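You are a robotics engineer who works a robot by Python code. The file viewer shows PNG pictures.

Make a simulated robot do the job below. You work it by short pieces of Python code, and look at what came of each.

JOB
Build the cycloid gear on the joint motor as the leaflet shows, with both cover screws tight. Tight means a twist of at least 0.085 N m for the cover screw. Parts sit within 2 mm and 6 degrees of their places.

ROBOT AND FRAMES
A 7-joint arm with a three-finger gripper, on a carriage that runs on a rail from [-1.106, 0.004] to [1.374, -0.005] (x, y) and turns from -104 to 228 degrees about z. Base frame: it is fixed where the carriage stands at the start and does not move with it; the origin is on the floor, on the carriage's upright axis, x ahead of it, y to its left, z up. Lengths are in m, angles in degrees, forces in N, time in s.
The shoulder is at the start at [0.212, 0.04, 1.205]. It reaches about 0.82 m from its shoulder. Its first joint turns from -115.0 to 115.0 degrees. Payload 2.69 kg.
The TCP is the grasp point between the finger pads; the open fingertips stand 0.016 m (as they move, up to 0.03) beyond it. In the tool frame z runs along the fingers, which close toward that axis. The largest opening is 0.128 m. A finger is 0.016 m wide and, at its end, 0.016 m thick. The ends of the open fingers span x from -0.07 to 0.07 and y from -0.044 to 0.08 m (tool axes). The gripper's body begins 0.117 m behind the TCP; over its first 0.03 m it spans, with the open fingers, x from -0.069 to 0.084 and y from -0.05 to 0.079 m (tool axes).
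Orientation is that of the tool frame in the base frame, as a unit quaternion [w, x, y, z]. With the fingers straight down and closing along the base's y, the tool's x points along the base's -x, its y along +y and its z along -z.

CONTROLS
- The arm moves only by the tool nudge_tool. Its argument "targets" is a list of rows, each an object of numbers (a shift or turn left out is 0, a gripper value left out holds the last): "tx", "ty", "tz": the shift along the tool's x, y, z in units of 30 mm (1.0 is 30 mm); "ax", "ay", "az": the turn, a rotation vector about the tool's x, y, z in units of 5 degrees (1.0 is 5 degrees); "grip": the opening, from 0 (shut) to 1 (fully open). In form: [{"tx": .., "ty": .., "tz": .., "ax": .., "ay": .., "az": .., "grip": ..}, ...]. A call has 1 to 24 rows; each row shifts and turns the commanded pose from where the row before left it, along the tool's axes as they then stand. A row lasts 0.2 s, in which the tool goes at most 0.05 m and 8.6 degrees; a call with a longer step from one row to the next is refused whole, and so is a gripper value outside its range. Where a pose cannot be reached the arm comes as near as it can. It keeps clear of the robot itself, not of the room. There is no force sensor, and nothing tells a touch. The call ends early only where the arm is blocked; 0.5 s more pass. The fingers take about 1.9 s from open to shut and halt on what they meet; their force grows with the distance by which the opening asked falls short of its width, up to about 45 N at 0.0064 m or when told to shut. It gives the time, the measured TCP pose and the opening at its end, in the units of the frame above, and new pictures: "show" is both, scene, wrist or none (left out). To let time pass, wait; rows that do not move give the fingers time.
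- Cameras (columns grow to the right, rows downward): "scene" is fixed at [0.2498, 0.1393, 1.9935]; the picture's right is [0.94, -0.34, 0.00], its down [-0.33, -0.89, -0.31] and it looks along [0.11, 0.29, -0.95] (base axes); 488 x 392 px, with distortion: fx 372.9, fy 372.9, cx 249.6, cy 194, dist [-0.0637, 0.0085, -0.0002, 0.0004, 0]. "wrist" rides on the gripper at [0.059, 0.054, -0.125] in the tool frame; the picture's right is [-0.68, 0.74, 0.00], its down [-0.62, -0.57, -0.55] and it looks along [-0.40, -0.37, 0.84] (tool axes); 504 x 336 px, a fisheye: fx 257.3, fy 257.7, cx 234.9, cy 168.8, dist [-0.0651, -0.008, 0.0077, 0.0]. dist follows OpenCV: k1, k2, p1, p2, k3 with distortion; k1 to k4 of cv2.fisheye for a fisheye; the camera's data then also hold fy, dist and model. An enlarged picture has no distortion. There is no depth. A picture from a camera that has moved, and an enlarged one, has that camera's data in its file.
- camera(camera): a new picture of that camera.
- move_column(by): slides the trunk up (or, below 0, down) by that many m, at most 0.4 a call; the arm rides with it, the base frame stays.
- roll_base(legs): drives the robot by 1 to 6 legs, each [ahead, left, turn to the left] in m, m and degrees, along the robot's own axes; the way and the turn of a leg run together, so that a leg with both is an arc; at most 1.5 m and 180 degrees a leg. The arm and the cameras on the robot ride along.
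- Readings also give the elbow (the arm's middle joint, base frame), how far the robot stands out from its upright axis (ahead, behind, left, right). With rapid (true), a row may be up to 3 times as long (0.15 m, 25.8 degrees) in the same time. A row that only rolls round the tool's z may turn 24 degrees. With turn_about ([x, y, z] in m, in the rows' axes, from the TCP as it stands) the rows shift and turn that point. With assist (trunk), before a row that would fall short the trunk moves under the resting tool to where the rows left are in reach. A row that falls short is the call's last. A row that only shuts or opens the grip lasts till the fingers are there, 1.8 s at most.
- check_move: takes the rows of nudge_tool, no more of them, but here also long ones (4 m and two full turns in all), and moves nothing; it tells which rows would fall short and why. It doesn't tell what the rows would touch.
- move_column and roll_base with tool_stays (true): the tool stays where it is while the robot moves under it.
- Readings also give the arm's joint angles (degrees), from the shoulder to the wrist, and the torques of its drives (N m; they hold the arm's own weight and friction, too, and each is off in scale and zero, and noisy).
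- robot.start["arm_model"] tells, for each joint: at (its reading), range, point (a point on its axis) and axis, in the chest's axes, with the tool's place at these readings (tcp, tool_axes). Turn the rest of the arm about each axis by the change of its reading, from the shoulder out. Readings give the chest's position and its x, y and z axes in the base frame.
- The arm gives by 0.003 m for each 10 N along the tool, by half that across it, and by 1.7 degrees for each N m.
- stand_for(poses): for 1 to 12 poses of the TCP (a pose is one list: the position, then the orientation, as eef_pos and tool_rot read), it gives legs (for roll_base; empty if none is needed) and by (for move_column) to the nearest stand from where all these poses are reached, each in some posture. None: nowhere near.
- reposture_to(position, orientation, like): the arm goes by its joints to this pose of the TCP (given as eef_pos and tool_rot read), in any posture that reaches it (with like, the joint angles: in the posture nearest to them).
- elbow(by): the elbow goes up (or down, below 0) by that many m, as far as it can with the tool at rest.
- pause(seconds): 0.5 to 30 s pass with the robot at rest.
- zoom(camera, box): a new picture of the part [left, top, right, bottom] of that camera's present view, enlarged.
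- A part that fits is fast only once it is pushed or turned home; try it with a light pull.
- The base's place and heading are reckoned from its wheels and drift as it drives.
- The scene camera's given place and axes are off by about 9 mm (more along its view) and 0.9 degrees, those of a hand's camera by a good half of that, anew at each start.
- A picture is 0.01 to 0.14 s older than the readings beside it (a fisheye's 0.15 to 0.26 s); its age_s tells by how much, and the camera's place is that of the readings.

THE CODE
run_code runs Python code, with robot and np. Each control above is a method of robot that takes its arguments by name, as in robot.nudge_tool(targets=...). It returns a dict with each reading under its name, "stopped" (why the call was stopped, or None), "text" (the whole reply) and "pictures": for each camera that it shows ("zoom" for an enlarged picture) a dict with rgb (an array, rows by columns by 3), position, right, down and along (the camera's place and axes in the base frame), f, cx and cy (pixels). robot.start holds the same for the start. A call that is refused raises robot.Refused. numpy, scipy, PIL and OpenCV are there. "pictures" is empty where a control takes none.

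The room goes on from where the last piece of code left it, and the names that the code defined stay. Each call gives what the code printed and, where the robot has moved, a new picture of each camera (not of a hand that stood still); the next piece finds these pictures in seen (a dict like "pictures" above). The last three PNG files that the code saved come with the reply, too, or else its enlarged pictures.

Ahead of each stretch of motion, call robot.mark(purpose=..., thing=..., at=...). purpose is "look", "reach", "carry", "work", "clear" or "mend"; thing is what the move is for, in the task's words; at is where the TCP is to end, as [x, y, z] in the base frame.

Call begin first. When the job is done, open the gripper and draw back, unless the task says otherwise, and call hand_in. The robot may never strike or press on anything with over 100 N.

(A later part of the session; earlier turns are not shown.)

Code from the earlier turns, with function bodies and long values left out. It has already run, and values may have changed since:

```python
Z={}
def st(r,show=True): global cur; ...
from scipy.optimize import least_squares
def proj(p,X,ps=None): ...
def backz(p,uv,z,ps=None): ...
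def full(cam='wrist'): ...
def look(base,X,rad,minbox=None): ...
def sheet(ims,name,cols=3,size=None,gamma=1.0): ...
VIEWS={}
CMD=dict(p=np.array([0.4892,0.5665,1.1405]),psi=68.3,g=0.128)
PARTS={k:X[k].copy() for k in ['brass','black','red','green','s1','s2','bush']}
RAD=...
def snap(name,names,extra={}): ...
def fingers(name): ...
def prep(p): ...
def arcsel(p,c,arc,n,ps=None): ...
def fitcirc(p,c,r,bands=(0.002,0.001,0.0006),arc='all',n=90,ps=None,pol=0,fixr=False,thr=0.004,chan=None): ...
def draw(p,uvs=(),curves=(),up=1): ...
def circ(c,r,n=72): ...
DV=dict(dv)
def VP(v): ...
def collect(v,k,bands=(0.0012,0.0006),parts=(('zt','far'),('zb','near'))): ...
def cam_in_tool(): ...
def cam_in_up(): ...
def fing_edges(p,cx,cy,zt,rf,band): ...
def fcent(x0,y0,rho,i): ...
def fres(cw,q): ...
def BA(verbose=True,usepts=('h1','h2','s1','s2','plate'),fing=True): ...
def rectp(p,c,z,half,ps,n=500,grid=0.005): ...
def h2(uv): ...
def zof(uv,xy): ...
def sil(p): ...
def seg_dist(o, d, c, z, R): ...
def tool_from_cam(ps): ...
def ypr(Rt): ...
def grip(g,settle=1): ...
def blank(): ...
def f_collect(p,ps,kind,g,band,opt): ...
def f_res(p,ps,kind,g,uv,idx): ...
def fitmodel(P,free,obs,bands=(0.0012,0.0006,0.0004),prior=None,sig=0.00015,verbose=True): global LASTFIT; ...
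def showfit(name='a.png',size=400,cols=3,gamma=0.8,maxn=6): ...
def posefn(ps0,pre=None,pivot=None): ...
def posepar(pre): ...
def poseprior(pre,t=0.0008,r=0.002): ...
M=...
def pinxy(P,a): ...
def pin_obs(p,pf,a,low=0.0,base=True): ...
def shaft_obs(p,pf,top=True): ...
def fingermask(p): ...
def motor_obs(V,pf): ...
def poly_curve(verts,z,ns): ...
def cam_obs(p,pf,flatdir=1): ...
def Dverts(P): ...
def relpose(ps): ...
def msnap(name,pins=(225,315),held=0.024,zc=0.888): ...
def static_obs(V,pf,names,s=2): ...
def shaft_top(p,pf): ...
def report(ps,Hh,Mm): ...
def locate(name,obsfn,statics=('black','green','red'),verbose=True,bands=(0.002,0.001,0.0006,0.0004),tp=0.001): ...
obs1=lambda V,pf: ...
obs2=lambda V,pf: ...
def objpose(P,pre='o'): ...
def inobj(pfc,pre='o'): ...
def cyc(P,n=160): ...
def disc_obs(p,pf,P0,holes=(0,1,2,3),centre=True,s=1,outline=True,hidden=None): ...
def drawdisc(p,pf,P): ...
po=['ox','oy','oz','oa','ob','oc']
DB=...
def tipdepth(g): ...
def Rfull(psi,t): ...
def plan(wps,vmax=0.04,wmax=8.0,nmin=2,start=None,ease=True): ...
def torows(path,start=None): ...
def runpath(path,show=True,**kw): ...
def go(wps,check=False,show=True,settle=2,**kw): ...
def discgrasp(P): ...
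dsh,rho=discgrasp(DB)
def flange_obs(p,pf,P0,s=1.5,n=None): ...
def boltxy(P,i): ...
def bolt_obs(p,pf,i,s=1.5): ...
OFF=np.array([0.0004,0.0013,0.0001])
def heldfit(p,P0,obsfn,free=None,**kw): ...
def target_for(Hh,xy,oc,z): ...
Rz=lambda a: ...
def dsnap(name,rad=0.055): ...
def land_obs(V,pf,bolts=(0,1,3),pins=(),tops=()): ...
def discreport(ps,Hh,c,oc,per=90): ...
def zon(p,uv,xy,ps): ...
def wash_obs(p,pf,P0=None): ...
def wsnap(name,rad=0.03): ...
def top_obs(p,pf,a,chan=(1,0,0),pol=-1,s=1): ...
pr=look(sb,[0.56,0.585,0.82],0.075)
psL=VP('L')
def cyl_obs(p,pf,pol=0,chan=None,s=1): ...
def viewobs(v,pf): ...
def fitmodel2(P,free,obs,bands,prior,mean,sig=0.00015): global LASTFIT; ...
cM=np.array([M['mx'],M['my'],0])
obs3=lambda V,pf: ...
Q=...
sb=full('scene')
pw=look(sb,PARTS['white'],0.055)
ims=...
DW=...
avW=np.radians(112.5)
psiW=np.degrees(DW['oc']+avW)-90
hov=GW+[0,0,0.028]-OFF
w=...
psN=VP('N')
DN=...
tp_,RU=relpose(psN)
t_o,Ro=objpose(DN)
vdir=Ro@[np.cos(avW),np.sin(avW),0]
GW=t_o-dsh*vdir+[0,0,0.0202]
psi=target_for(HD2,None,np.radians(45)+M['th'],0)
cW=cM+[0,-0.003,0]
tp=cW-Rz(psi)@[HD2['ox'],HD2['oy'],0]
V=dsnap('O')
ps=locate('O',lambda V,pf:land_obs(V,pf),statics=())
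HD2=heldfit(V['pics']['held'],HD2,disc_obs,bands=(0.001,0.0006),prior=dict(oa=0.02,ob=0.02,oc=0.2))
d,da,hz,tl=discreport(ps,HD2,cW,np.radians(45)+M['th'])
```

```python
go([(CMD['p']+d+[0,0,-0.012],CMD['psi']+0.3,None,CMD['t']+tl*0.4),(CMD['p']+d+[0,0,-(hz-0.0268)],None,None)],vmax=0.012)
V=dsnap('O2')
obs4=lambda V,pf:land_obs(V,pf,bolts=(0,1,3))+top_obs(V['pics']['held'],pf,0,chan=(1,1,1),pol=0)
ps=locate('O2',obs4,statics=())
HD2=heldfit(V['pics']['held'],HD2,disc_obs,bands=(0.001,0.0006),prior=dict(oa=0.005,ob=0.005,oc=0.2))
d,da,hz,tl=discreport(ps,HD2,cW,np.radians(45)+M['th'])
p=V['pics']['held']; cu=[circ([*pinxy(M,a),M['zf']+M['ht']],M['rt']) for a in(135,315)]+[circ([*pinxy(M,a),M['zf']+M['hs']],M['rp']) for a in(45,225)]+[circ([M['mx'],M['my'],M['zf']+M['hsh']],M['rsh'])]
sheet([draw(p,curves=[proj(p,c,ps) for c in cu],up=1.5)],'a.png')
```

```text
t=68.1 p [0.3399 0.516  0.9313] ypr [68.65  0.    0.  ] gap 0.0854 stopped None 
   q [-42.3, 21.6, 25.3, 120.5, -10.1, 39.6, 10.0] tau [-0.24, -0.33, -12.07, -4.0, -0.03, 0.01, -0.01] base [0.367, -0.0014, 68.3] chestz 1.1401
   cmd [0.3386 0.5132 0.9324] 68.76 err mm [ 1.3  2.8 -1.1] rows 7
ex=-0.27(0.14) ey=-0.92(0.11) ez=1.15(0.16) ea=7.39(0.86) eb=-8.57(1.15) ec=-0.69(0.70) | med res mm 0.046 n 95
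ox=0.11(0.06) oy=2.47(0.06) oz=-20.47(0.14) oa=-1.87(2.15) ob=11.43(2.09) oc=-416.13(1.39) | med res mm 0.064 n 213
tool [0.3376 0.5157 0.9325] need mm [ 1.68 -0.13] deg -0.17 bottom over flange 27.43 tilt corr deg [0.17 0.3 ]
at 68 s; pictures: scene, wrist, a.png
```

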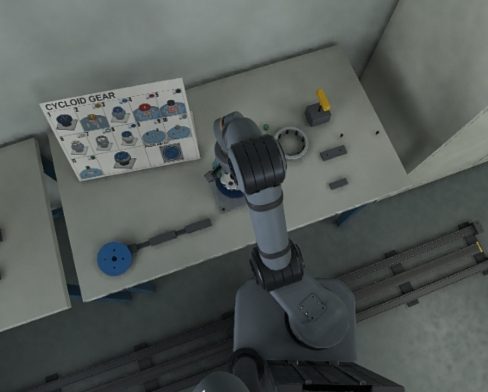

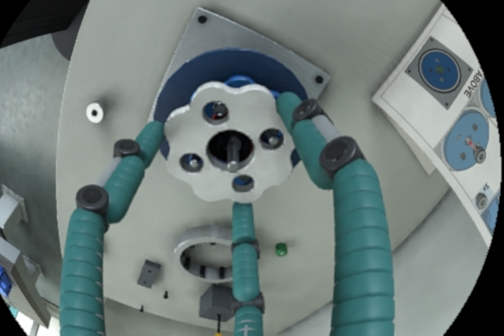

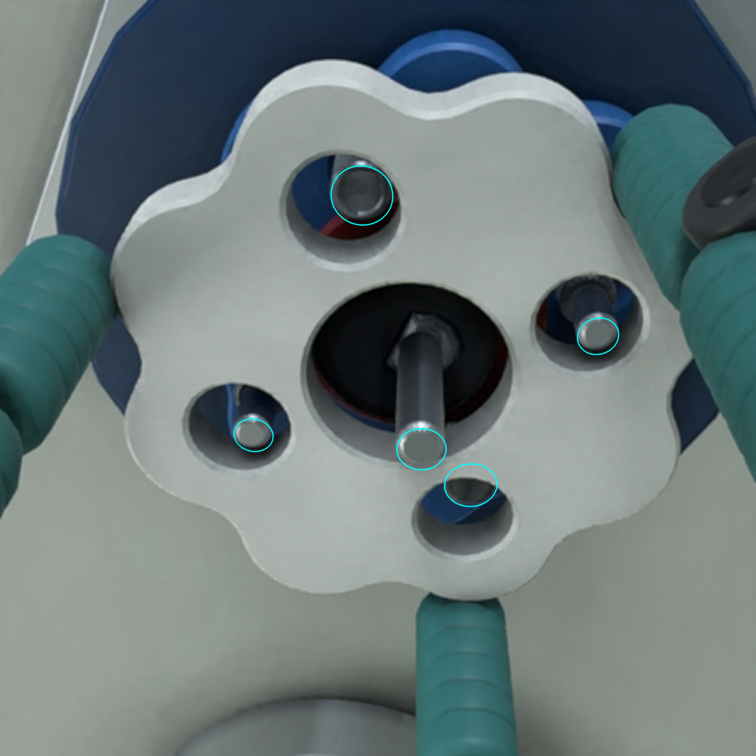

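```python
b=V['base']
for a in (135,315,225): V['pics']['t%d'%a]=look(b,[*pinxy(M,a),M['zf']+(M['ht'] if a!=225 else M['hs'])],0.01,minbox=40)
V['pics']['t0']=look(b,[M['mx'],M['my'],M['zf']+M['hsh']-0.005],0.01,minbox=40)
def obs5(V,pf):
    o=land_obs(V,pf,bolts=(0,3))
    for a in (135,315,225): o+=top_obs(V['pics']['t%d'%a],pf,a,chan=(1,1,1),pol=0)
    o+=[(V['pics']['t0'],pf,'side',lambda P:(P['mx'],P['my'],P['zf']+P['hsh']-0.014,P['rsh'],P['zf']+P['hsh']-0.004),dict(s=1.0))]
    return o
ps=locate('O2',obs5,statics=()); showfit(size=260,cols=4,maxn=8,gamma=0.6)
d,da,hz,tl=discreport(ps,HD2,cW,np.radians(45)+M['th'])
```

```text
ex=0.64(0.08) ey=-0.29(0.05) ez=1.00(0.11) ea=2.27(0.56) eb=-1.00(0.77) ec=-0.98(0.62) | med res mm 0.035 n 152
tool [0.3385 0.5164 0.9324] need mm [ 1.   -0.62] deg -0.15 bottom over flange 27.29 tilt corr deg [ 0.46 -0.13]
at 68 s; pictures: a.png
```

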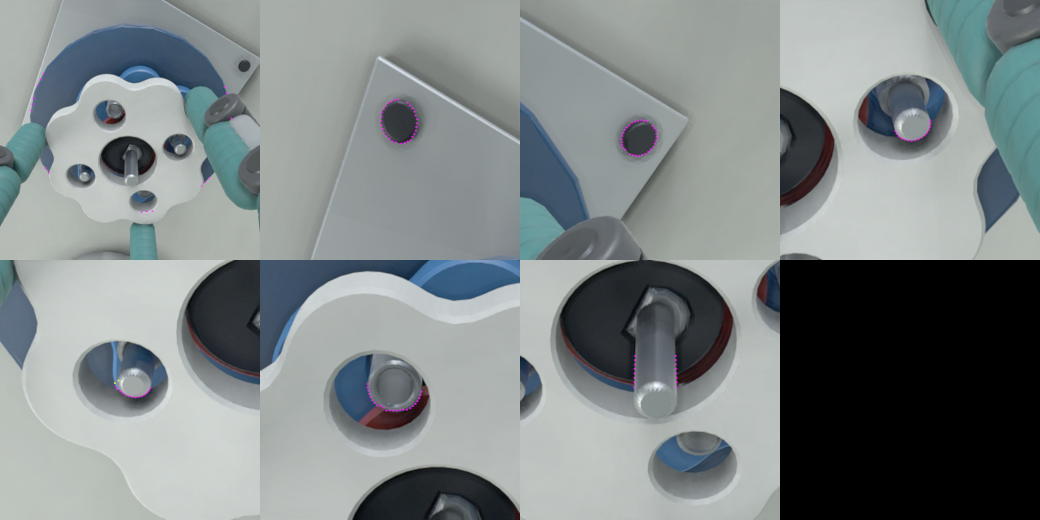

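```python
def insert(d,dz,dpsi=0.0,dt=None,first=0.0015,vmax=0.003):
    p0=CMD['p'].copy(); t=CMD['t'] if dt is None else CMD['t']+dt
    path=plan([(p0+d+[0,0,-first],CMD['psi']+dpsi,None,t)],nmin=2)
    s2=dict(CMD,p=path[-1,:3],psi=path[-1,3],t=t)
    path=np.vstack([path,plan([(p0+d+[0,0,-dz],None,None)],vmax=vmax,start=s2)]); return runpath(np.vstack([path,path[-1:],path[-1:]]))
insert(d*0.85,hz-0.0141,dpsi=-0.1)
def psnap(name,rad=0.055):
    V=dsnap(name,rad); b=V['base']
    for a in (135,315,225,45): V['pics']['t%d'%a]=look(b,[*pinxy(M,a),M['zf']+(M['ht'] if a in(135,315) else M['hs'])],0.01,minbox=40)
    V['pics']['t0']=look(b,[M['mx'],M['my'],M['zf']+M['hsh']-0.005],0.01,minbox=40); return V
V=psnap('O3'); ps=locate('O3',obs5,statics=())
HD2=heldfit(V['pics']['held'],HD2,lambda p,pf,P:disc_obs(p,pf,P,centre=False),bands=(0.001,0.0006),prior=dict(oa=0.005,ob=0.005,oc=0.2))
d,da,hz,tl=discreport(ps,HD2,cW,np.radians(45)+M['th']); sheet([V['pics']['held']['rgb']],'a.png',gamma=0.8)
```

```text
t=70.0 p [0.34   0.5147 0.9192] ypr [68.81  0.    0.  ] gap 0.0854 stopped None 
   q [-42.4, 22.0, 27.2, 121.4, -9.2, 36.4, 10.6] tau [-0.27, 0.03, -11.67, -3.71, 0.05, -0.15, 0.01] base [0.367, -0.0014, 68.3] chestz 1.1401
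   cmd [0.3394 0.5127 0.9192] 68.66 err mm [0.6 2.  0. ] rows 9
ex=-0.18(0.08) ey=-0.76(0.05) ez=0.86(0.08) ea=1.68(0.60) eb=-1.16(0.80) ec=-1.43(0.64) | med res mm 0.050 n 166
ox=0.01(0.05) oy=2.62(0.05) oz=-20.05(0.11) oa=1.45(1.91) ob=7.16(2.06) oc=-413.70(1.21) | med res mm 0.048 n 175
tool [0.3399 0.5156 0.9197] need mm [-0.21  0.16] deg -0.26 bottom over flange 15.04 tilt corr deg [ 0.19 -0.25]
at 70 s; pictures: scene, wrist, a.png
```

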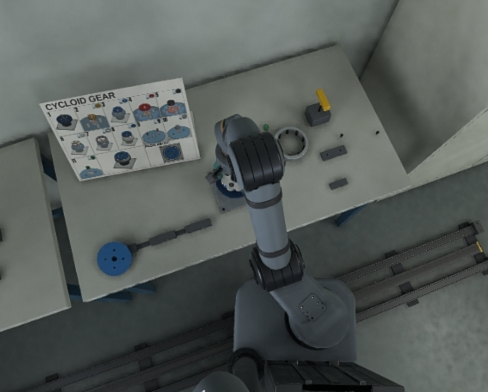

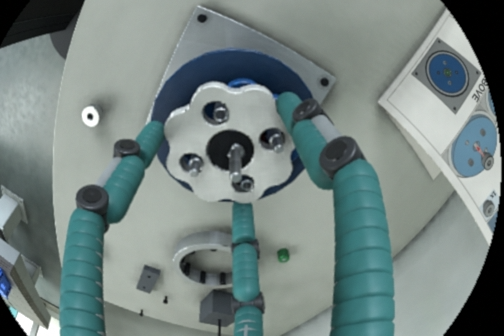

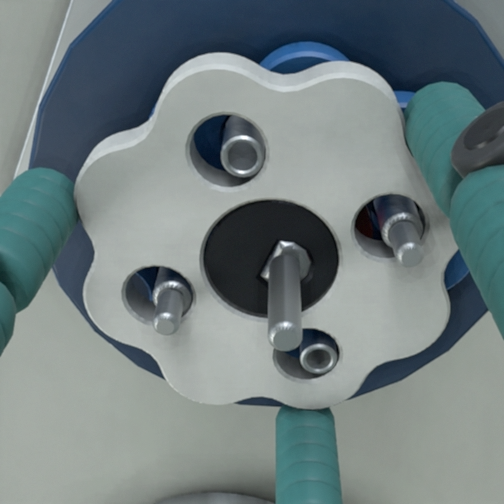

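```python
robot.mark(purpose='clear',thing='white cycloid disc',at=[0.339,0.515,0.97])
grip(0.096,settle=1)
V=psnap('O4'); ps=locate('O4',obs5,statics=())
Q=dict(DN,ox=cW[0],oy=cW[1],oz=M['zf']+0.0232,oa=0.0,ob=0.0,oc=np.radians(44.8))
SW=fitmodel(Q,po,disc_obs(V['pics']['held'],inobj(posefn(ps)),Q,centre=False),bands=(0.001,0.0006),prior=dict(oa=0.01,ob=0.01,oc=0.2))
Q=dict(DB,ox=M['mx'],oy=M['my']+0.003,oz=M['zf']+0.009,oa=0.0,ob=0.0,oc=np.radians(44.8))
SB=fitmodel(Q,['ox','oy','oz','oc'],sum([disc_obs(VIEWS[v]['pics']['fl'],inobj(posefn(VIEWS[v]['ps'])),Q,centre=False,holes=(2,)) for v in('K3','M')],[]),bands=(0.001,0.0006),prior=dict(oc=0.2))
for n,q in(('white',SW),('blue',SB)): print(n,np.round(1000*(np.array([q['ox'],q['oy'],q['oz']])-[M['mx'],M['my'],M['zf']]),2),np.degrees(q['oc']-M['th']))
def ring_obs(p,pf,P0,s=1,outer=True):
    o,_=pf(P0); ob=[]
    if outer: ob+=[(p,pf,'arc',lambda P:(0,0,0,P['ro']),dict(arc=(-75,75),n=40,s=s*1.5)),(p,pf,'arc',lambda P:(0,0,-P['h'],P['ro']),dict(arc=(135,225),n=20,s=s*2))]
    ob+=[(p,pf,'arc',lambda P:(0,0,P['dz'],P['ri']),dict(arc=(105,255),n=50,s=s))]
    for i in range(9):
        a=np.radians(40*i); c=P0['Rr']*np.array([np.cos(a),np.sin(a)]); v=c-o[:2]; v/=np.linalg.norm(v); dd=v@c/P0['Rr']
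        ac=(np.degrees(a+np.pi-np.arctan2(v[1],v[0]))+180)%360-180   # inward direction relative to view direction
        cc=lambda P,a=a:(P['Rr']*np.cos(a),P['Rr']*np.sin(a))
        if dd>0.35: ob.append((p,pf,'arc',lambda P,cc=cc:(*cc(P),-P['hp1'],P['rq']),dict(arc=(125,235),n=10,s=s,pol=1)))
        if dd<-0.35: ob.append((p,pf,'arc',lambda P,cc=cc:(*cc(P),-P['hp0'],P['rq']),dict(arc=(-55,55),n=10,s=s,pol=1)))
        if dd>0.6: ob.append((p,pf,'side',lambda P,cc=cc:(*cc(P),-0.02,P['rq'],-0.008),dict(n=5,s=s,pol=1)))
    return ob
def drawring(p,pf,P):
    ps=pf(P); cu=[circ([0,0,0],P['ro']),circ([0,0,-P['h']],P['ro']),circ([0,0,0],P['ri'])]+[circ([P['Rr']*np.cos(a),P['Rr']*np.sin(a),-z],P['rq']) for a in np.radians(40*np.arange(9)) for z in(P['hp0'],P['hp1'])]
    return draw(p,curves=[proj(p,c,ps) for c in cu])
RG=dict(ox=0.5657,oy=0.5972,oz=0.8255,oa=0.0,ob=0.0,oc=np.radians(2.3),ro=0.0602,ri=0.0503,h=0.0255,dz=0.0003,Rr=0.0475,rq=0.0045,hp0=0.002,hp1=0.025)
pL=VIEWS['L']['pics']['ring']
sheet([drawring(pr,inobj(posefn(VP('S'))),RG),drawring(pL,inobj(posefn(psL)),RG),drawring(VIEWS['V1']['pics']['ring'],inobj(posefn(VP('V1'))),dict(RG,ox=0.5681,oy=0.536,oc=np.radians(2.3)))],'a.png',gamma=0.8)
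```

```text
t=71.2 p [0.34   0.5147 0.9192] ypr [68.81  0.    0.  ] gap 0.096 stopped None 
   q [-42.4, 22.0, 27.2, 121.4, -9.2, 36.5, 10.6] tau [0.19, -0.24, -11.56, -3.87, -0.01, -0.08, -0.05] base [0.367, -0.0014, 68.3] chestz 1.1401
ex=-0.13(0.08) ey=-0.85(0.04) ez=0.62(0.07) ea=2.54(0.58) eb=-1.25(0.75) ec=-1.24(0.62) | med res mm 0.049 n 174
ox=337.21(0.04) oy=516.40(0.04) oz=898.76(0.08) oa=-1.61(1.75) ob=1.49(1.57) oc=788.01(0.97) | med res mm 0.044 n 204
ox=337.63(0.05) oy=523.07(0.04) oz=884.67(0.09) oc=783.45(1.21) | med res mm 0.097 n 206
white [-0.   -3.34 23.21] 45.39392689934161
blue [0.42 3.33 9.12] 45.132767241353775
at 71 s; pictures: scene, wrist, a.png
```

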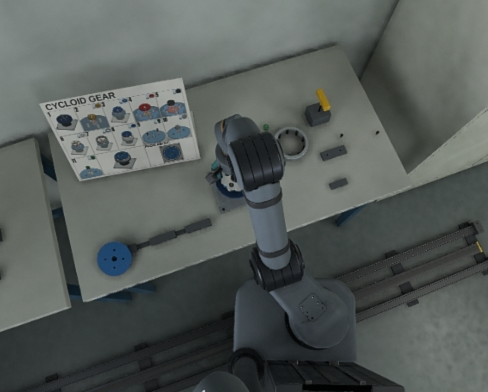

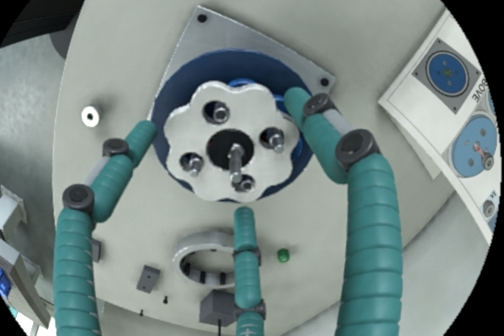

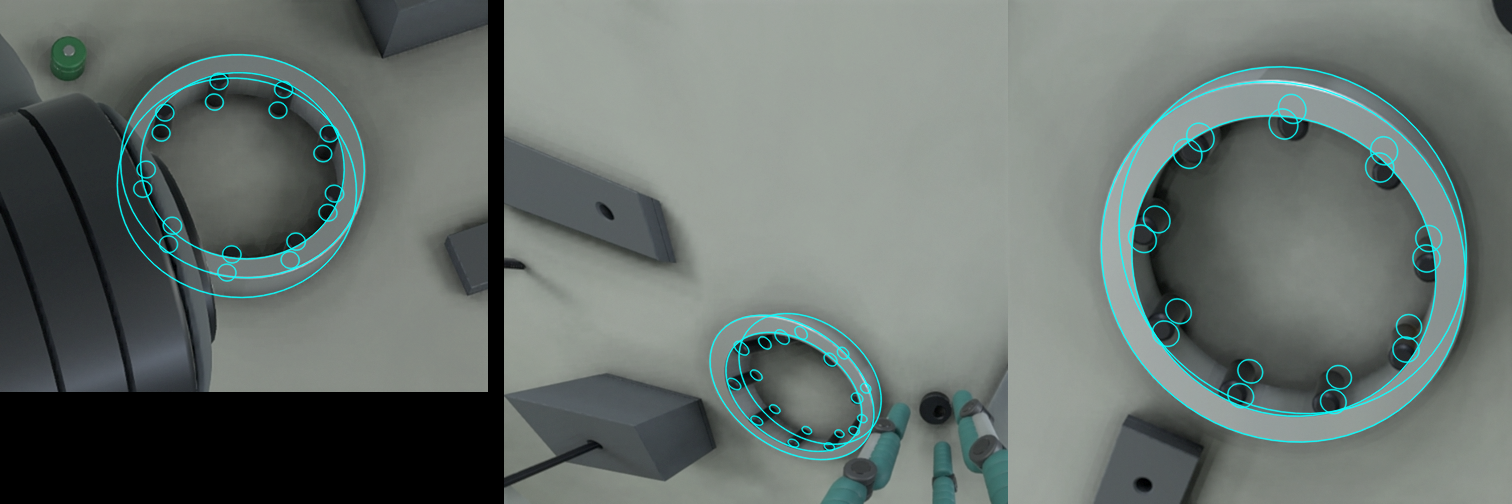

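```python
robot.mark(purpose='reach',thing='pin ring',at=[0.5657,0.5972,0.831])
hov=np.array([0.5657,0.5972,0.858])-OFF; PARTS['ring']=np.array([0.5657,0.5972,0.815]); RAD['ring']=0.07
w=[((0.3394,0.5127,0.968),68,None),((0.45,0.555,0.975),64,0.12),((0.55,0.59,0.93),61,0.128),(hov+[0,0,0.03],60,None),(hov,60,None)]
go(w)
V=snap('P',['ring','green']); DV['P']=np.zeros(6); psP=VP('P')
pfP=inobj(posefn(psP))
Q=fitmodel(RG,['ox','oy','oz'],ring_obs(V['pics']['ring'],pfP,RG)[:3],bands=(0.004,0.002,0.001))
for it in range(2): Q=fitmodel(Q,['ox','oy','oz','oc','ri','h','Rr','rq','hp0','hp1'],ring_obs(V['pics']['ring'],pfP,Q),bands=(0.0015,0.001,0.0006),prior=dict(oc=0.1,Rr=0.001,rq=0.001,ri=0.001))
showfit(size=600)
```

```text
t=73.7 p [0.5644 0.5961 0.8601] ypr [60.   -0.02  0.26] gap 0.1263 stopped None 
   q [-18.8, 20.7, 50.5, 89.8, -11.7, 46.0, -5.7] tau [-0.03, -0.01, -15.43, -4.66, 0.09, -0.14, 0.02] base [0.367, -0.0014, 68.3] chestz 1.1401
   cmd [0.5653 0.5959 0.8579] 60.0 err mm [-0.9  0.2  2.2] rows 12
ox=567.13(0.06) oy=598.94(0.05) oz=825.10(0.11) | med res mm 0.060 n 110
ox=566.65(0.14) oy=598.80(0.05) oz=825.61(0.17) oc=34.31(0.66) ri=49.94(0.10) h=24.02(1.33) Rr=47.57(0.10) rq=4.54(0.04) hp0=0.55(0.29) hp1=22.08(0.21) | med res mm 0.041 n 220
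ox=566.65(0.14) oy=598.80(0.05) oz=825.62(0.16) oc=34.27(0.66) ri=49.93(0.10) h=23.98(1.33) Rr=47.57(0.10) rq=4.54(0.04) hp0=0.56(0.29) hp1=22.06(0.21) | med res mm 0.042 n 220
at 74 s; pictures: scene, wrist, a.png
```

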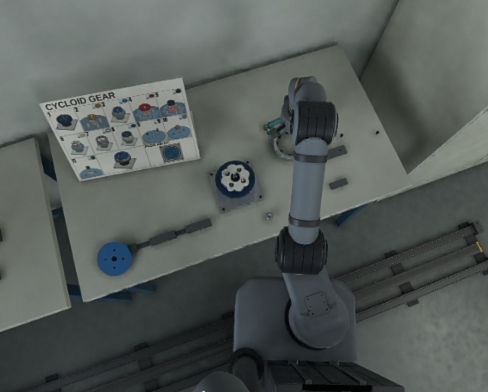

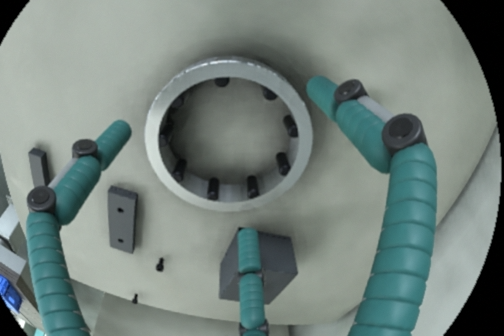

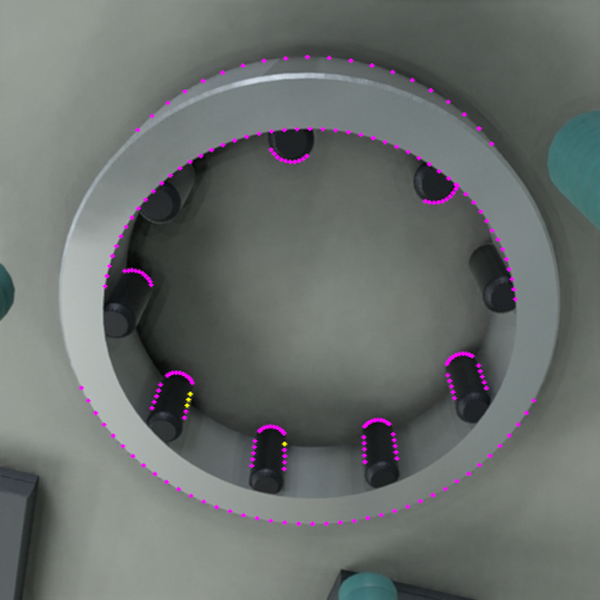

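```python
RG=dict(Q); RG['h']=0.0245
tp_,RU=relpose(psP); dlt=np.array([RG['ox'],RG['oy'],RG['oz']+0.005])-tp_; print(dlt,tipdepth(0.12))
go([(CMD['p']+[dlt[0],dlt[1]-0.0004,-0.012],None,None),(CMD['p']+dlt+[0,-0.0004,0],None,None)],vmax=0.008,settle=1)
grip(0.1135,settle=2)
V=snap('P2',['ring'])
HR=dict(RG,ox=0.0,oy=0.0,oz=-0.005,oc=RG['oc']-np.radians(60))
HR=heldfit(V['pics']['ring'],HR,ring_obs,bands=(0.003,0.0015,0.001,0.0006),prior=dict(oa=0.02,ob=0.02,oc=0.1))
showfit(size=450)
```

```text
[ 0.0022  0.0008 -0.0287] 0.019097611155629517
t=75.0 p [0.5668 0.5981 0.8288] ypr [60.   -0.02  0.26] gap 0.1263 stopped None 
   q [-18.7, 20.8, 55.1, 88.6, -10.6, 42.0, -4.8] tau [0.02, 0.21, -16.47, -3.89, 0.07, -0.13, 0.01] base [0.367, -0.0014, 68.3] chestz 1.1401
   cmd [0.5675 0.5963 0.8292] 60.0 err mm [-0.7  1.8 -0.4] rows 6
t=76.4 p [0.566  0.5982 0.8308] ypr [60.16 -0.17  0.3 ] gap 0.1201 stopped None 
   q [-18.7, 20.7, 55.0, 88.6, -10.6, 42.1, -4.9] tau [-0.31, 0.23, -16.78, -4.01, -0.12, -0.25, 0.07] base [0.367, -0.0014, 68.3] chestz 1.1401
ox=-0.10(0.03) oy=0.15(0.03) oz=-4.06(0.07) oa=-1.81(1.01) ob=6.22(0.97) oc=-1011.42(0.64) | med res mm 0.044 n 216
at 76 s; pictures: scene, wrist, a.png
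```

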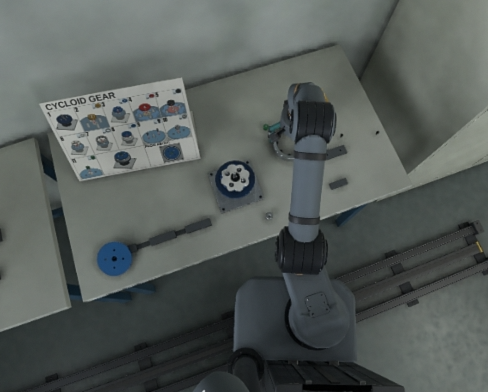

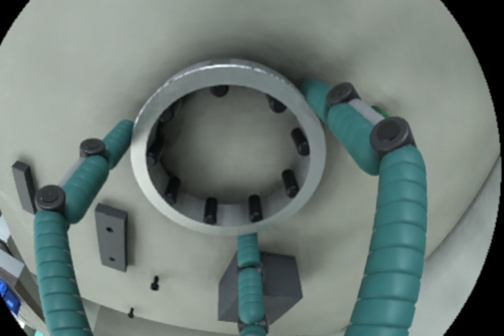

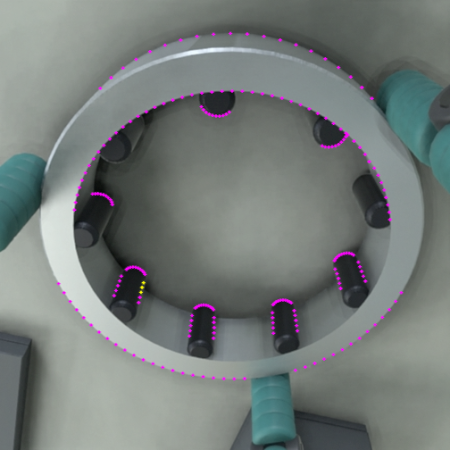

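```python
def ringclear(x,discs):
    pins=np.array([x[0],x[1]])+RG['Rr']*np.stack([np.cos(x[2]+np.radians(40*np.arange(9))),np.sin(x[2]+np.radians(40*np.arange(9)))],1); out=[]
    for q in discs:
        Qd,_=cyc(q,1500); c,s_=np.cos(q['oc']),np.sin(q['oc']); Qd=Qd@np.array([[c,s_],[-s_,c]])+[q['ox'],q['oy']]
        out.append(np.linalg.norm(pins[:,None]-Qd[None],axis=2).min(1)-RG['rq'])
    return np.array(out)
x0=np.array([M['mx'],M['my'],M['th']+np.radians(10)])
print(np.round(1000*ringclear(x0,[SW,SB]),2))
s=least_squares(lambda x:(ringclear(x,[SW,SB])-0.001).ravel(),x0,x_scale=[0.001,0.001,0.02]); xr=s.x
print((xr-x0)*[1000,1000,57.3],'\n',np.round(1000*ringclear(xr,[SW,SB]),2))
cR=np.r_[xr[:2],0]; psi=np.degrees(xr[2]-HR['oc']); tp=cR-Rz(psi)@[HR['ox'],HR['oy'],0]; print(psi,tp)
robot.mark(purpose='carry',thing='pin ring',at=[float(tp[0]),float(tp[1]),0.905])
go([(CMD['p']+[-0.002,-0.002,0.05],None,None),((0.53,0.585,0.95),62,None),((0.44,0.553,0.985),65,None),((0.36,0.526,0.985),67,None),((tp[0]-0.0002,tp[1]-0.0022,0.965),psi,None)],vmax=0.035)
V=psnap('Q',rad=0.07)
sheet([V['pics']['held']['rgb']],'a.png',gamma=0.8)
```

```text
[[0.65 0.78 0.88 0.94 0.94 0.78 0.26 0.1  0.44]
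 [0.39 0.09 0.07 0.77 1.05 1.05 0.95 0.8  0.61]]
[ 0.2719 -0.007  -0.1401] 
 [[0.81 0.87 0.88 0.86 0.78 0.58 0.14 0.24 0.64]
 [0.71 0.4  0.07 0.45 0.74 0.84 0.88 0.87 0.83]]
67.56534508472592 [0.3377 0.5198 0.    ]
t=79.1 p [0.3386 0.5221 0.9638] ypr [67.41 -0.19  0.29] gap 0.1201 stopped None 
   q [-42.4, 21.6, 21.7, 116.9, -12.2, 47.8, 8.9] tau [0.54, -0.42, -12.5, -5.56, 0.1, 0.06, -0.09] base [0.367, -0.0014, 68.3] chestz 1.1401
   cmd [0.3375 0.5176 0.965 ] 67.57 err mm [ 1.1  4.5 -1.2] rows 13
at 79 s; pictures: scene, wrist, a.png
```

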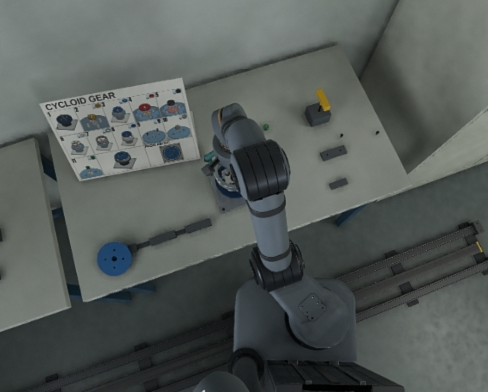

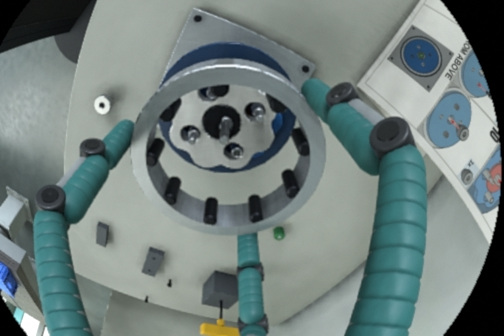

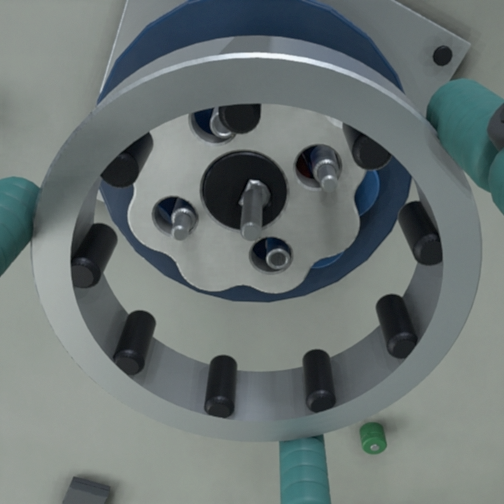

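```python
def locate2(name,obsfn,extraP={},bands=(0.003,0.0015,0.0008,0.0005),verbose=True):
    V=VIEWS[name]; DV[name]=np.zeros(6); t0,_=relpose(VP(name)); pf=posefn(VP(name),'e',pivot=t0); P0=dict(M,**posepar('e'),**extraP)
    P=fitmodel(P0,list(posepar('e')),obsfn(V,pf,P0),prior=poseprior('e',0.001,0.003),bands=bands,verbose=verbose); V['ps']=pf(P); return V['ps']
SWP={k:v for k,v in SW.items()}
def obs6(V,pf,P0):
    if 'wd' not in V['pics']: V['pics']['wd']=look(V['base'],[SW['ox'],SW['oy'],SW['oz']],0.047)
    o=disc_obs(V['pics']['wd'],inobj(pf),P0,centre=False,holes=(0,1,3))
    o=[o[0]]+o[2::2]
    o+=[(V['pics']['wd'],inobj(pf),'arc',lambda P:(0,0,0,P['rc']),dict(arc=(100,260),n=24))]
    for i in (0,3): o+=bolt_obs(V['pics']['bolt%d'%i],pf,i)
    return o
ps=locate2('Q',obs6,SWP); showfit(size=400)
HR=heldfit(V['pics']['held'],HR,ring_obs,bands=(0.001,0.0006),prior=dict(oa=0.01,ob=0.01,oc=0.1))
d,da,hz,tl=discreport(ps,HR,cR,xr[2],per=40)
```

```text
ex=0.38(0.11) ey=0.55(0.06) ez=-0.73(0.09) ea=-0.79(0.69) eb=-4.97(0.84) ec=-2.21(0.62) | med res mm 0.049 n 207
ox=-0.06(0.04) oy=0.18(0.03) oz=-4.09(0.09) oa=-0.65(1.09) ob=3.98(1.29) oc=-1012.51(0.78) | med res mm 0.057 n 216
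tool [0.3378 0.5226 0.9624] need mm [-0.14 -2.92] deg 0.33 bottom over flange 57.90 tilt corr deg [-0.08  0.05]
at 79 s; pictures: a.png
```

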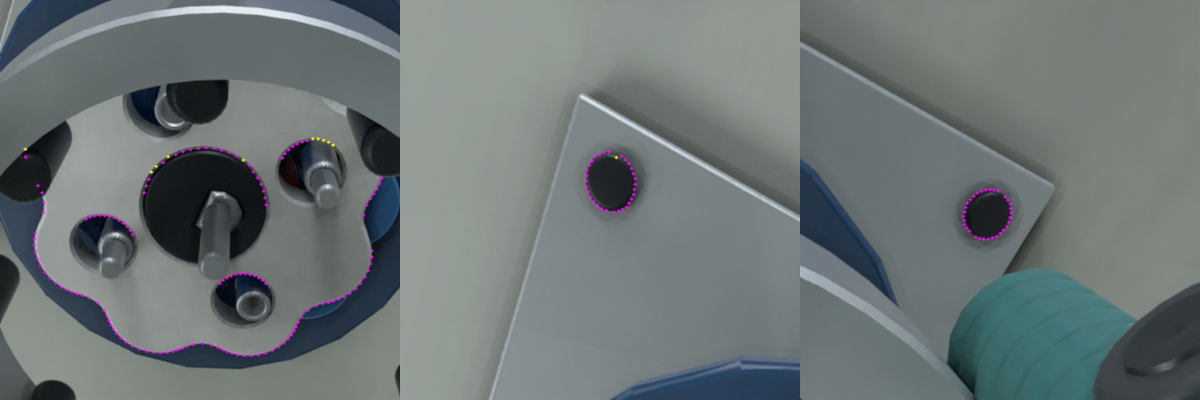

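```python
go([(CMD['p']+d+[0,0,-0.012],CMD['psi']+da,None),(CMD['p']+d+[0,0,-(hz-0.0255)],None,None)],vmax=0.012)
V=psnap('Q2',rad=0.07)
def obs7(V,pf,P0):
    o=obs6(V,pf,P0)
    return [q for i,q in enumerate(o) if i!=4]
ps=locate2('Q2',obs7,SWP); showfit(size=500,maxn=1)
HR=heldfit(V['pics']['held'],HR,ring_obs,bands=(0.001,0.0006),prior=dict(oa=0.01,ob=0.01,oc=0.1))
d,da,hz,tl=discreport(ps,HR,cR,xr[2],per=40)
```

```text
t=80.4 p [0.3364 0.5174 0.9316] ypr [67.82 -0.19  0.29] gap 0.1201 stopped None 
   q [-43.1, 22.6, 25.3, 120.4, -9.8, 39.4, 10.5] tau [0.08, -0.36, -12.89, -4.59, -0.02, 0.02, -0.1] base [0.367, -0.0014, 68.3] chestz 1.1401
   cmd [0.3373 0.5147 0.9326] 67.89 err mm [-0.9  2.7 -1. ] rows 6
ex=-0.15(0.08) ey=0.40(0.06) ez=0.06(0.07) ea=2.22(0.87) eb=-1.12(0.87) ec=1.08(0.73) | med res mm 0.047 n 168
ox=-0.07(0.03) oy=0.15(0.03) oz=-3.96(0.08) oa=0.43(1.06) ob=5.03(1.14) oc=-1013.39(0.74) | med res mm 0.044 n 215
tool [0.3363 0.5175 0.9322] need mm [1.4  2.08] deg -0.24 bottom over flange 27.79 tilt corr deg [-0.2  -0.19]
at 80 s; pictures: scene, wrist, a.png
```

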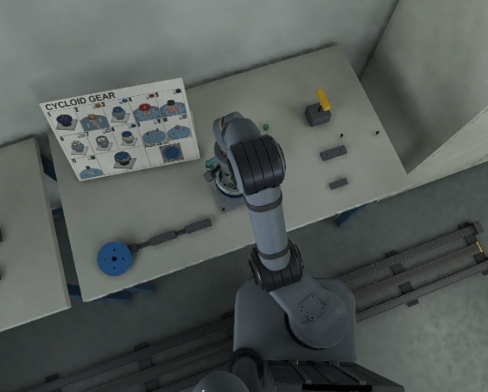

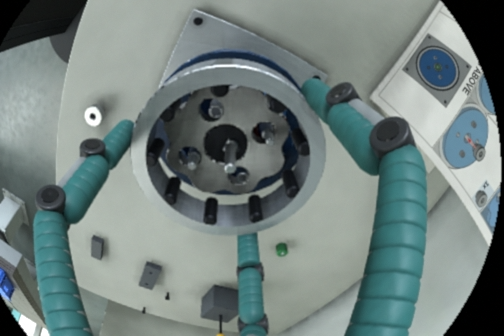

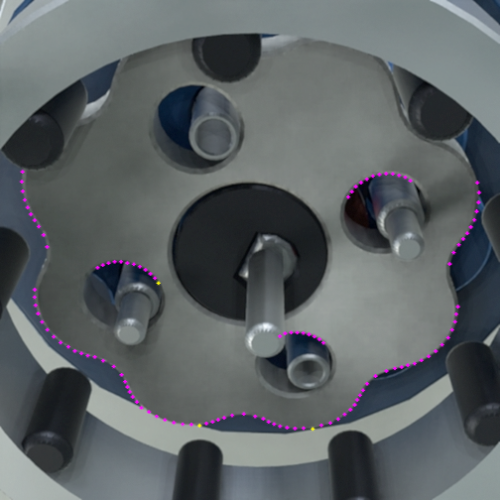

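```python
go([(CMD['p']+d*0.9+[0,0,-0.0035],CMD['psi']+da*0.7,None,CMD['t']+tl*0.6)],vmax=0.002)
V=psnap('Q3',rad=0.07)
ps=locate2('Q3',obs7,SWP)
HR=heldfit(V['pics']['held'],HR,ring_obs,bands=(0.001,0.0006),prior=dict(oa=0.01,ob=0.01,oc=0.1))
d,da,hz,tl=discreport(ps,HR,cR,xr[2],per=40); blank()
```

```text
t=82.1 p [0.3393 0.5189 0.9277] ypr [67.57 -0.1  -0.06] gap 0.1201 stopped None 
   q [-43.1, 22.6, 26.3, 119.8, -10.2, 39.2, 11.3] tau [-0.26, -0.32, -12.94, -4.39, 0.07, -0.14, 0.03] base [0.367, -0.0014, 68.3] chestz 1.1401
   cmd [0.3386 0.5165 0.9291] 67.72 err mm [ 0.7  2.4 -1.4] rows 6
ex=0.04(0.08) ey=0.39(0.05) ez=0.33(0.07) ea=3.68(0.73) eb=-3.19(0.85) ec=1.49(0.70) | med res mm 0.049 n 182
ox=-0.07(0.03) oy=0.15(0.03) oz=-4.06(0.08) oa=0.92(1.06) ob=3.88(1.14) oc=-1013.25(0.74) | med res mm 0.048 n 215
tool [0.3379 0.5198 0.9286] need mm [-0.38 -0.1 ] deg 0.18 bottom over flange 24.07 tilt corr deg [-0.09  0.14]
at 82 s; pictures: scene, wrist, a.png
```

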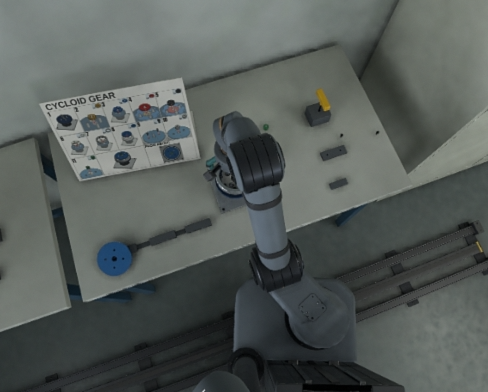

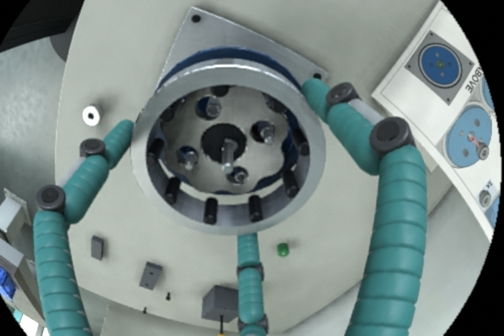

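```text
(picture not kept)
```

```python
insert(d*0.6,hz-0.0115,dpsi=0.1)
V=psnap('Q4',rad=0.07)
def obs8(V,pf,P0):
    o=[]
    for a in (135,315,225,45): o+=top_obs(V['pics']['t%d'%a],pf,a,chan=(1,1,1),pol=0,s=1.5)
    o+=[(V['pics']['t0'],pf,'side',lambda P:(P['mx'],P['my'],P['zf']+P['hsh']-0.02,P['rsh'],P['zf']+P['hsh']-0.008),dict(s=1.0))]
    for i in (0,): o+=bolt_obs(V['pics']['bolt%d'%i],pf,i)
    return o+obs7(V,pf,P0)[:4]
ps=locate2('Q4',obs8,SWP)
HR=heldfit(V['pics']['held'],HR,ring_obs,bands=(0.001,0.0006),prior=dict(oa=0.01,ob=0.01,oc=0.1))
d,da,hz,tl=discreport(ps,HR,cR,xr[2],per=40); sheet([V['pics']['held']['rgb']],'a.png',gamma=0.7)
```

```text
t=84.0 p [0.3376 0.5182 0.9159] ypr [67.57 -0.1  -0.06] gap 0.1201 stopped None 
   q [-43.3, 22.9, 28.2, 120.5, -9.4, 36.1, 12.1] tau [0.0, -0.18, -13.21, -4.31, 0.03, -0.05, -0.05] base [0.367, -0.0014, 68.3] chestz 1.1401
   cmd [0.3384 0.5165 0.9165] 67.82 err mm [-0.8  1.7 -0.6] rows 9
ex=-0.90(0.07) ey=0.06(0.05) ez=-0.67(0.10) ea=-3.55(1.33) eb=0.56(1.48) ec=-14.39(1.16) | med res mm 0.099 n 257
ox=-0.00(0.04) oy=0.11(0.04) oz=-4.12(0.10) oa=-2.12(1.34) ob=2.64(1.56) oc=-1011.81(0.95) | med res mm 0.068 n 181
tool [0.338  0.5189 0.9165] need mm [-0.45  0.94] deg 0.96 bottom over flange 11.93 tilt corr deg [0.22 0.07]
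at 84 s; pictures: scene, wrist, a.png
```

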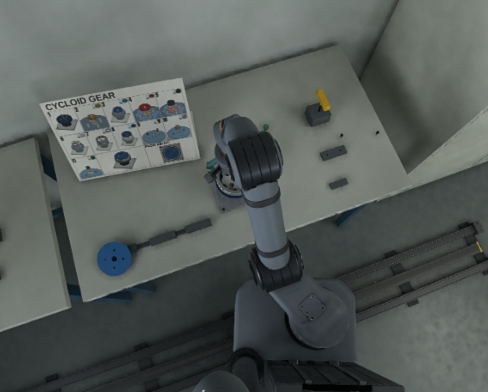

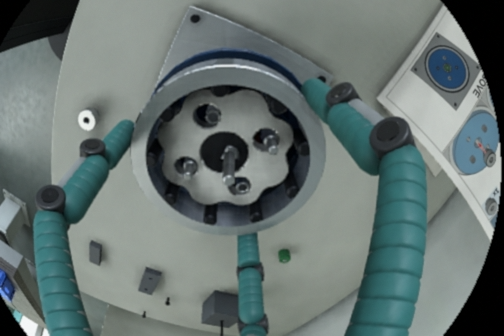

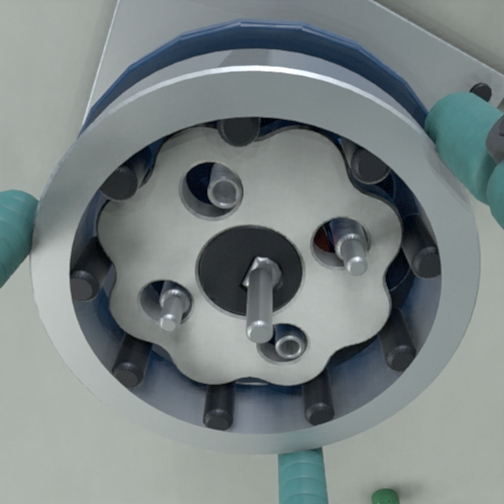

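```python
def obs9(V,pf,P0): return obs8(V,pf,P0)[:-4]
ps=locate2('Q4',obs9,SWP); showfit(size=220,cols=6,maxn=6,gamma=0.6)
d,da,hz,tl=discreport(ps,HR,cR,xr[2],per=40)
```

```text
ex=-0.39(0.12) ey=0.35(0.06) ez=-1.09(0.18) ea=0.87(1.23) eb=-0.89(1.52) ec=0.80(1.42) | med res mm 0.057 n 128
tool [0.3385 0.5191 0.9161] need mm [-1.    0.53] deg 0.09 bottom over flange 11.51 tilt corr deg [-0.04  0.16]
at 84 s; pictures: a.png
```

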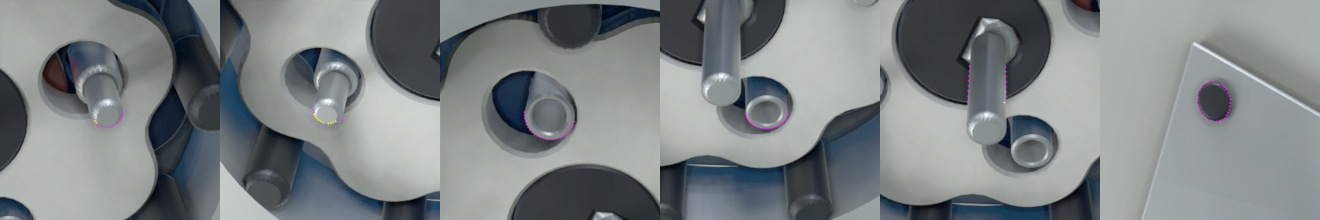

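```python
insert(d*0.8,hz+0.0002,dpsi=0.05)
V=psnap('Q5',rad=0.07)
ps=locate2('Q5',obs9,SWP)
HR=heldfit(V['pics']['held'],HR,lambda p,pf,P:ring_obs(p,pf,P)[:3],free=['ox','oy','oz'],bands=(0.001,0.0006))
d,da,hz,tl=discreport(ps,HR,cR,xr[2],per=40); sheet([V['pics']['held']['rgb']],'a.png',gamma=0.7)
```

```text
t=85.9 p [0.3363 0.5196 0.9037] ypr [67.57 -0.06  0.1 ] gap 0.1201 stopped None 
   q [-43.5, 23.0, 30.2, 120.7, -8.4, 33.6, 12.5] tau [-0.03, -0.44, -12.96, -4.25, -0.04, -0.09, -0.01] base [0.367, -0.0014, 68.3] chestz 1.1401
   cmd [0.3376 0.5169 0.9048] 67.87 err mm [-1.3  2.7 -1.1] rows 9
ex=0.82(0.12) ey=-0.68(0.06) ez=0.16(0.20) ea=2.70(1.45) eb=-0.63(1.56) ec=-0.54(1.53) | med res mm 0.062 n 128
ox=0.03(0.04) oy=0.11(0.03) oz=-4.19(0.06) | med res mm 0.050 n 102
tool [0.3372 0.5199 0.9044] need mm [ 0.32 -0.27] deg 0.08 bottom over flange -0.26 tilt corr deg [-0.12  0.04]
at 86 s; pictures: scene, wrist, a.png
```

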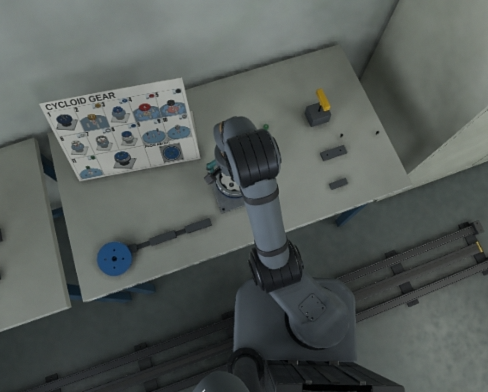

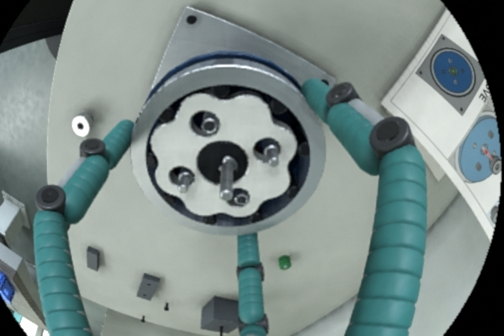

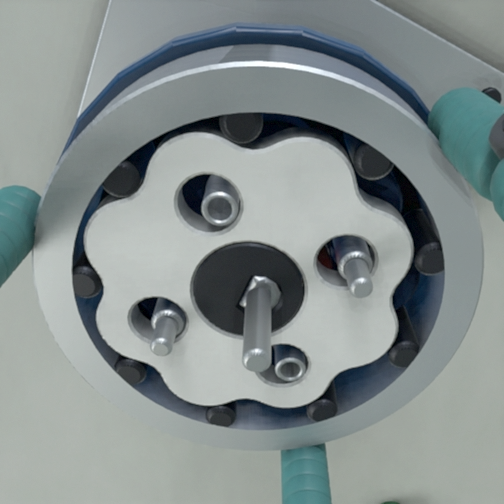

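```python
robot.mark(purpose='clear',thing='pin ring',at=[0.337,0.519,0.965])
grip(0.128,settle=0)
sb=full('scene'); pc=look(sb,[-0.10,0.416,0.815],0.066)
BLUE=[-1,0,1]
def cover_obs(p,pf,P0,s=1,holes=(0,1,2,3),centre=True):
    ob=[(p,pf,'arc',lambda P:(0,0,0,P['r']),dict(arc='far',n=50,s=s,chan=BLUE,pol=-1)),(p,pf,'arc',lambda P:(0,0,-P['h'],P['r']),dict(arc=(130,230),n=30,s=s*1.5,chan=BLUE,pol=-1))]
    hc=lambda P,i:(P['Rh']*np.cos(np.pi/2*i),P['Rh']*np.sin(np.pi/2*i))
    for i in holes: ob.append((p,pf,'arc',lambda P,i=i:(*hc(P,i),-P['c'],P['rh%d'%(i%2)]),dict(arc=(120,240),n=12,s=s,chan=BLUE,pol=1,bs=0.8)))
    if centre: ob.append((p,pf,'arc',lambda P:(0,0,-P['c'],P['rc']),dict(arc=(110,250),n=20,s=s,chan=BLUE,pol=1)))
    return ob
def drawcover(p,pf,P):
    ps=pf(P); cu=[circ([0,0,0],P['r']),circ([0,0,-P['h']],P['r']),circ([0,0,0],P['rc'])]+[circ([P['Rh']*np.cos(a),P['Rh']*np.sin(a),0],P['rh0']) for a in np.pi/2*np.arange(4)]
    return draw(p,curves=[proj(p,c,ps) for c in cu])
c0=backz(Z['cover'],h2([(413,427)]),0.817,VP('S'))[0]; hs_=backz(Z['cover'],h2([(535,423),(412,307),(290,431),(413,548)]),0.817,VP('S')); print(c0,hs_-c0, np.degrees(np.arctan2(*(hs_-c0).T[1::-1])))
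print('rest',backz(Z['cover'],h2([(706,213),(728,300)]),0.812,VP('S')),backz(Z['rest'],h2([(58,538),(405,419),(555,368),(895,251),(86,628)]),0.812,VP('S')))
CV=dict(ox=c0[0],oy=c0[1],oz=0.817,oa=0.0,ob=0.0,oc=np.radians(-20),r=0.055,h=0.007,Rh=0.0276,rh0=0.0034,rh1=0.0034,rc=0.0083,c=0.0003)
sheet([drawcover(pc,inobj(posefn(VP('S'))),CV),rectp(pc,c0,0.817,0.07,VP('S'),n=488,grid=0.01)],'a.png',gamma=0.7)
```

```text
t=86.5 p [0.3363 0.5197 0.9038] ypr [68.08 -0.22  0.13] gap 0.1278 stopped None 
   q [-43.4, 22.9, 30.2, 120.7, -8.4, 33.6, 12.0] tau [-0.19, -0.1, -12.14, -3.62, -0.09, -0.09, 0.04] base [0.367, -0.0014, 68.3] chestz 1.1402
[-0.1076  0.4156  0.817 ] [[ 0.0269 -0.0087  0.    ]
 [ 0.0064  0.0274  0.    ]
 [-0.0271  0.0088  0.    ]
 [-0.0066 -0.0271  0.    ]] [ -17.9303   76.7856  162.0544 -103.6888]
rest [[-0.0319  0.4425  0.812 ]
 [-0.0322  0.4207  0.812 ]] [[0.0139 0.4422 0.812 ]
 [0.0977 0.4419 0.812 ]
 [0.1342 0.4417 0.812 ]
 [0.2181 0.4415 0.812 ]
 [0.0144 0.4197 0.812 ]]
at 87 s; pictures: scene, wrist, a.png
```

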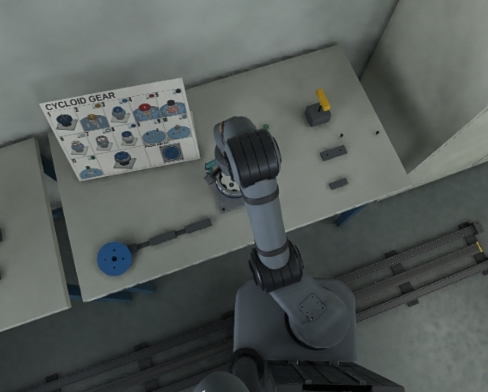

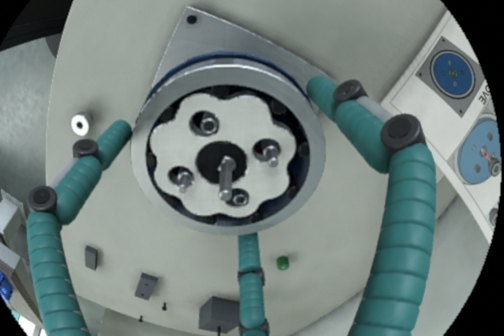

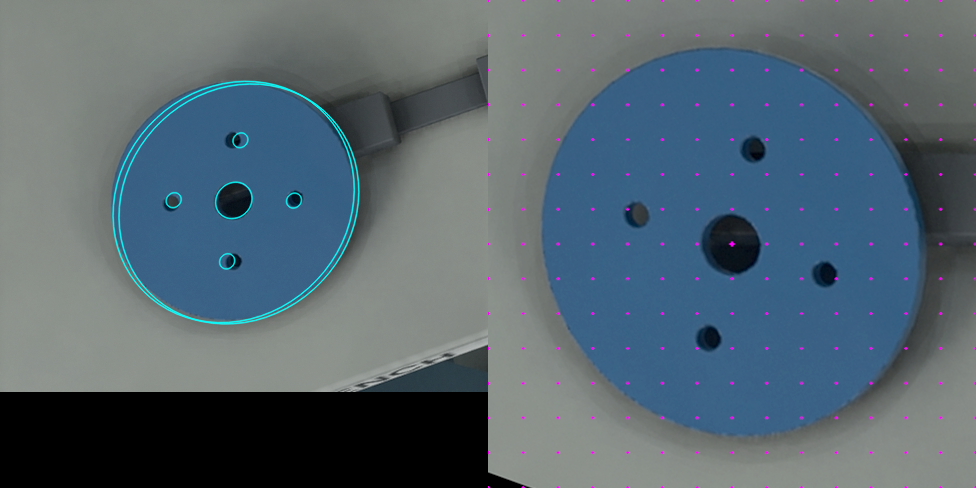

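```python
pfc=inobj(posefn(VP('S'))); CV.update(oa=0.2,oc=np.radians(-16))
for it in range(2): CV=fitmodel(CV,po+(['r','h','rh0','rh1','rc'] if it else []),cover_obs(pc,pfc,CV),bands=(0.003,0.0015,0.0008),prior=dict(oa=0.3,ob=0.3,oc=0.2,oz=0.005,r=0.002,h=0.003))
print(np.degrees([CV['oa'],CV['ob'],CV['oc']]))
showfit(size=488)
t_o,Ro=objpose(CV)
for psi in (70,100,130,160):
    g=t_o+Ro[:,2]*0.018
    go([((0.337,0.517,0.97),None,None),((0.0,0.44,0.96),psi,None,(CV['oa'],CV['ob'])),(g,psi,None)],check=True)
```

```text
ox=-113.96(0.33) oy=420.23(0.27) oz=797.42(1.12) oa=244.01(5.29) ob=-9.87(5.02) oc=-305.40(2.50) | med res mm 0.073 n 148
ox=-107.83(0.65) oy=415.53(0.57) oz=816.99(2.38) oa=245.97(4.40) ob=-0.46(6.58) oc=-306.16(1.95) r=54.22(0.12) h=1.05(0.96) rh0=3.05(0.10) rh1=2.92(0.11) rc=7.97(0.10) | med res mm 0.027 n 148
[ 14.0931  -0.0261 -17.5416]
16 every row is in reach
16 every row is in reach
16 every row is in reach
19 every row is in reach
at 87 s; pictures: scene, wrist, a.png
```

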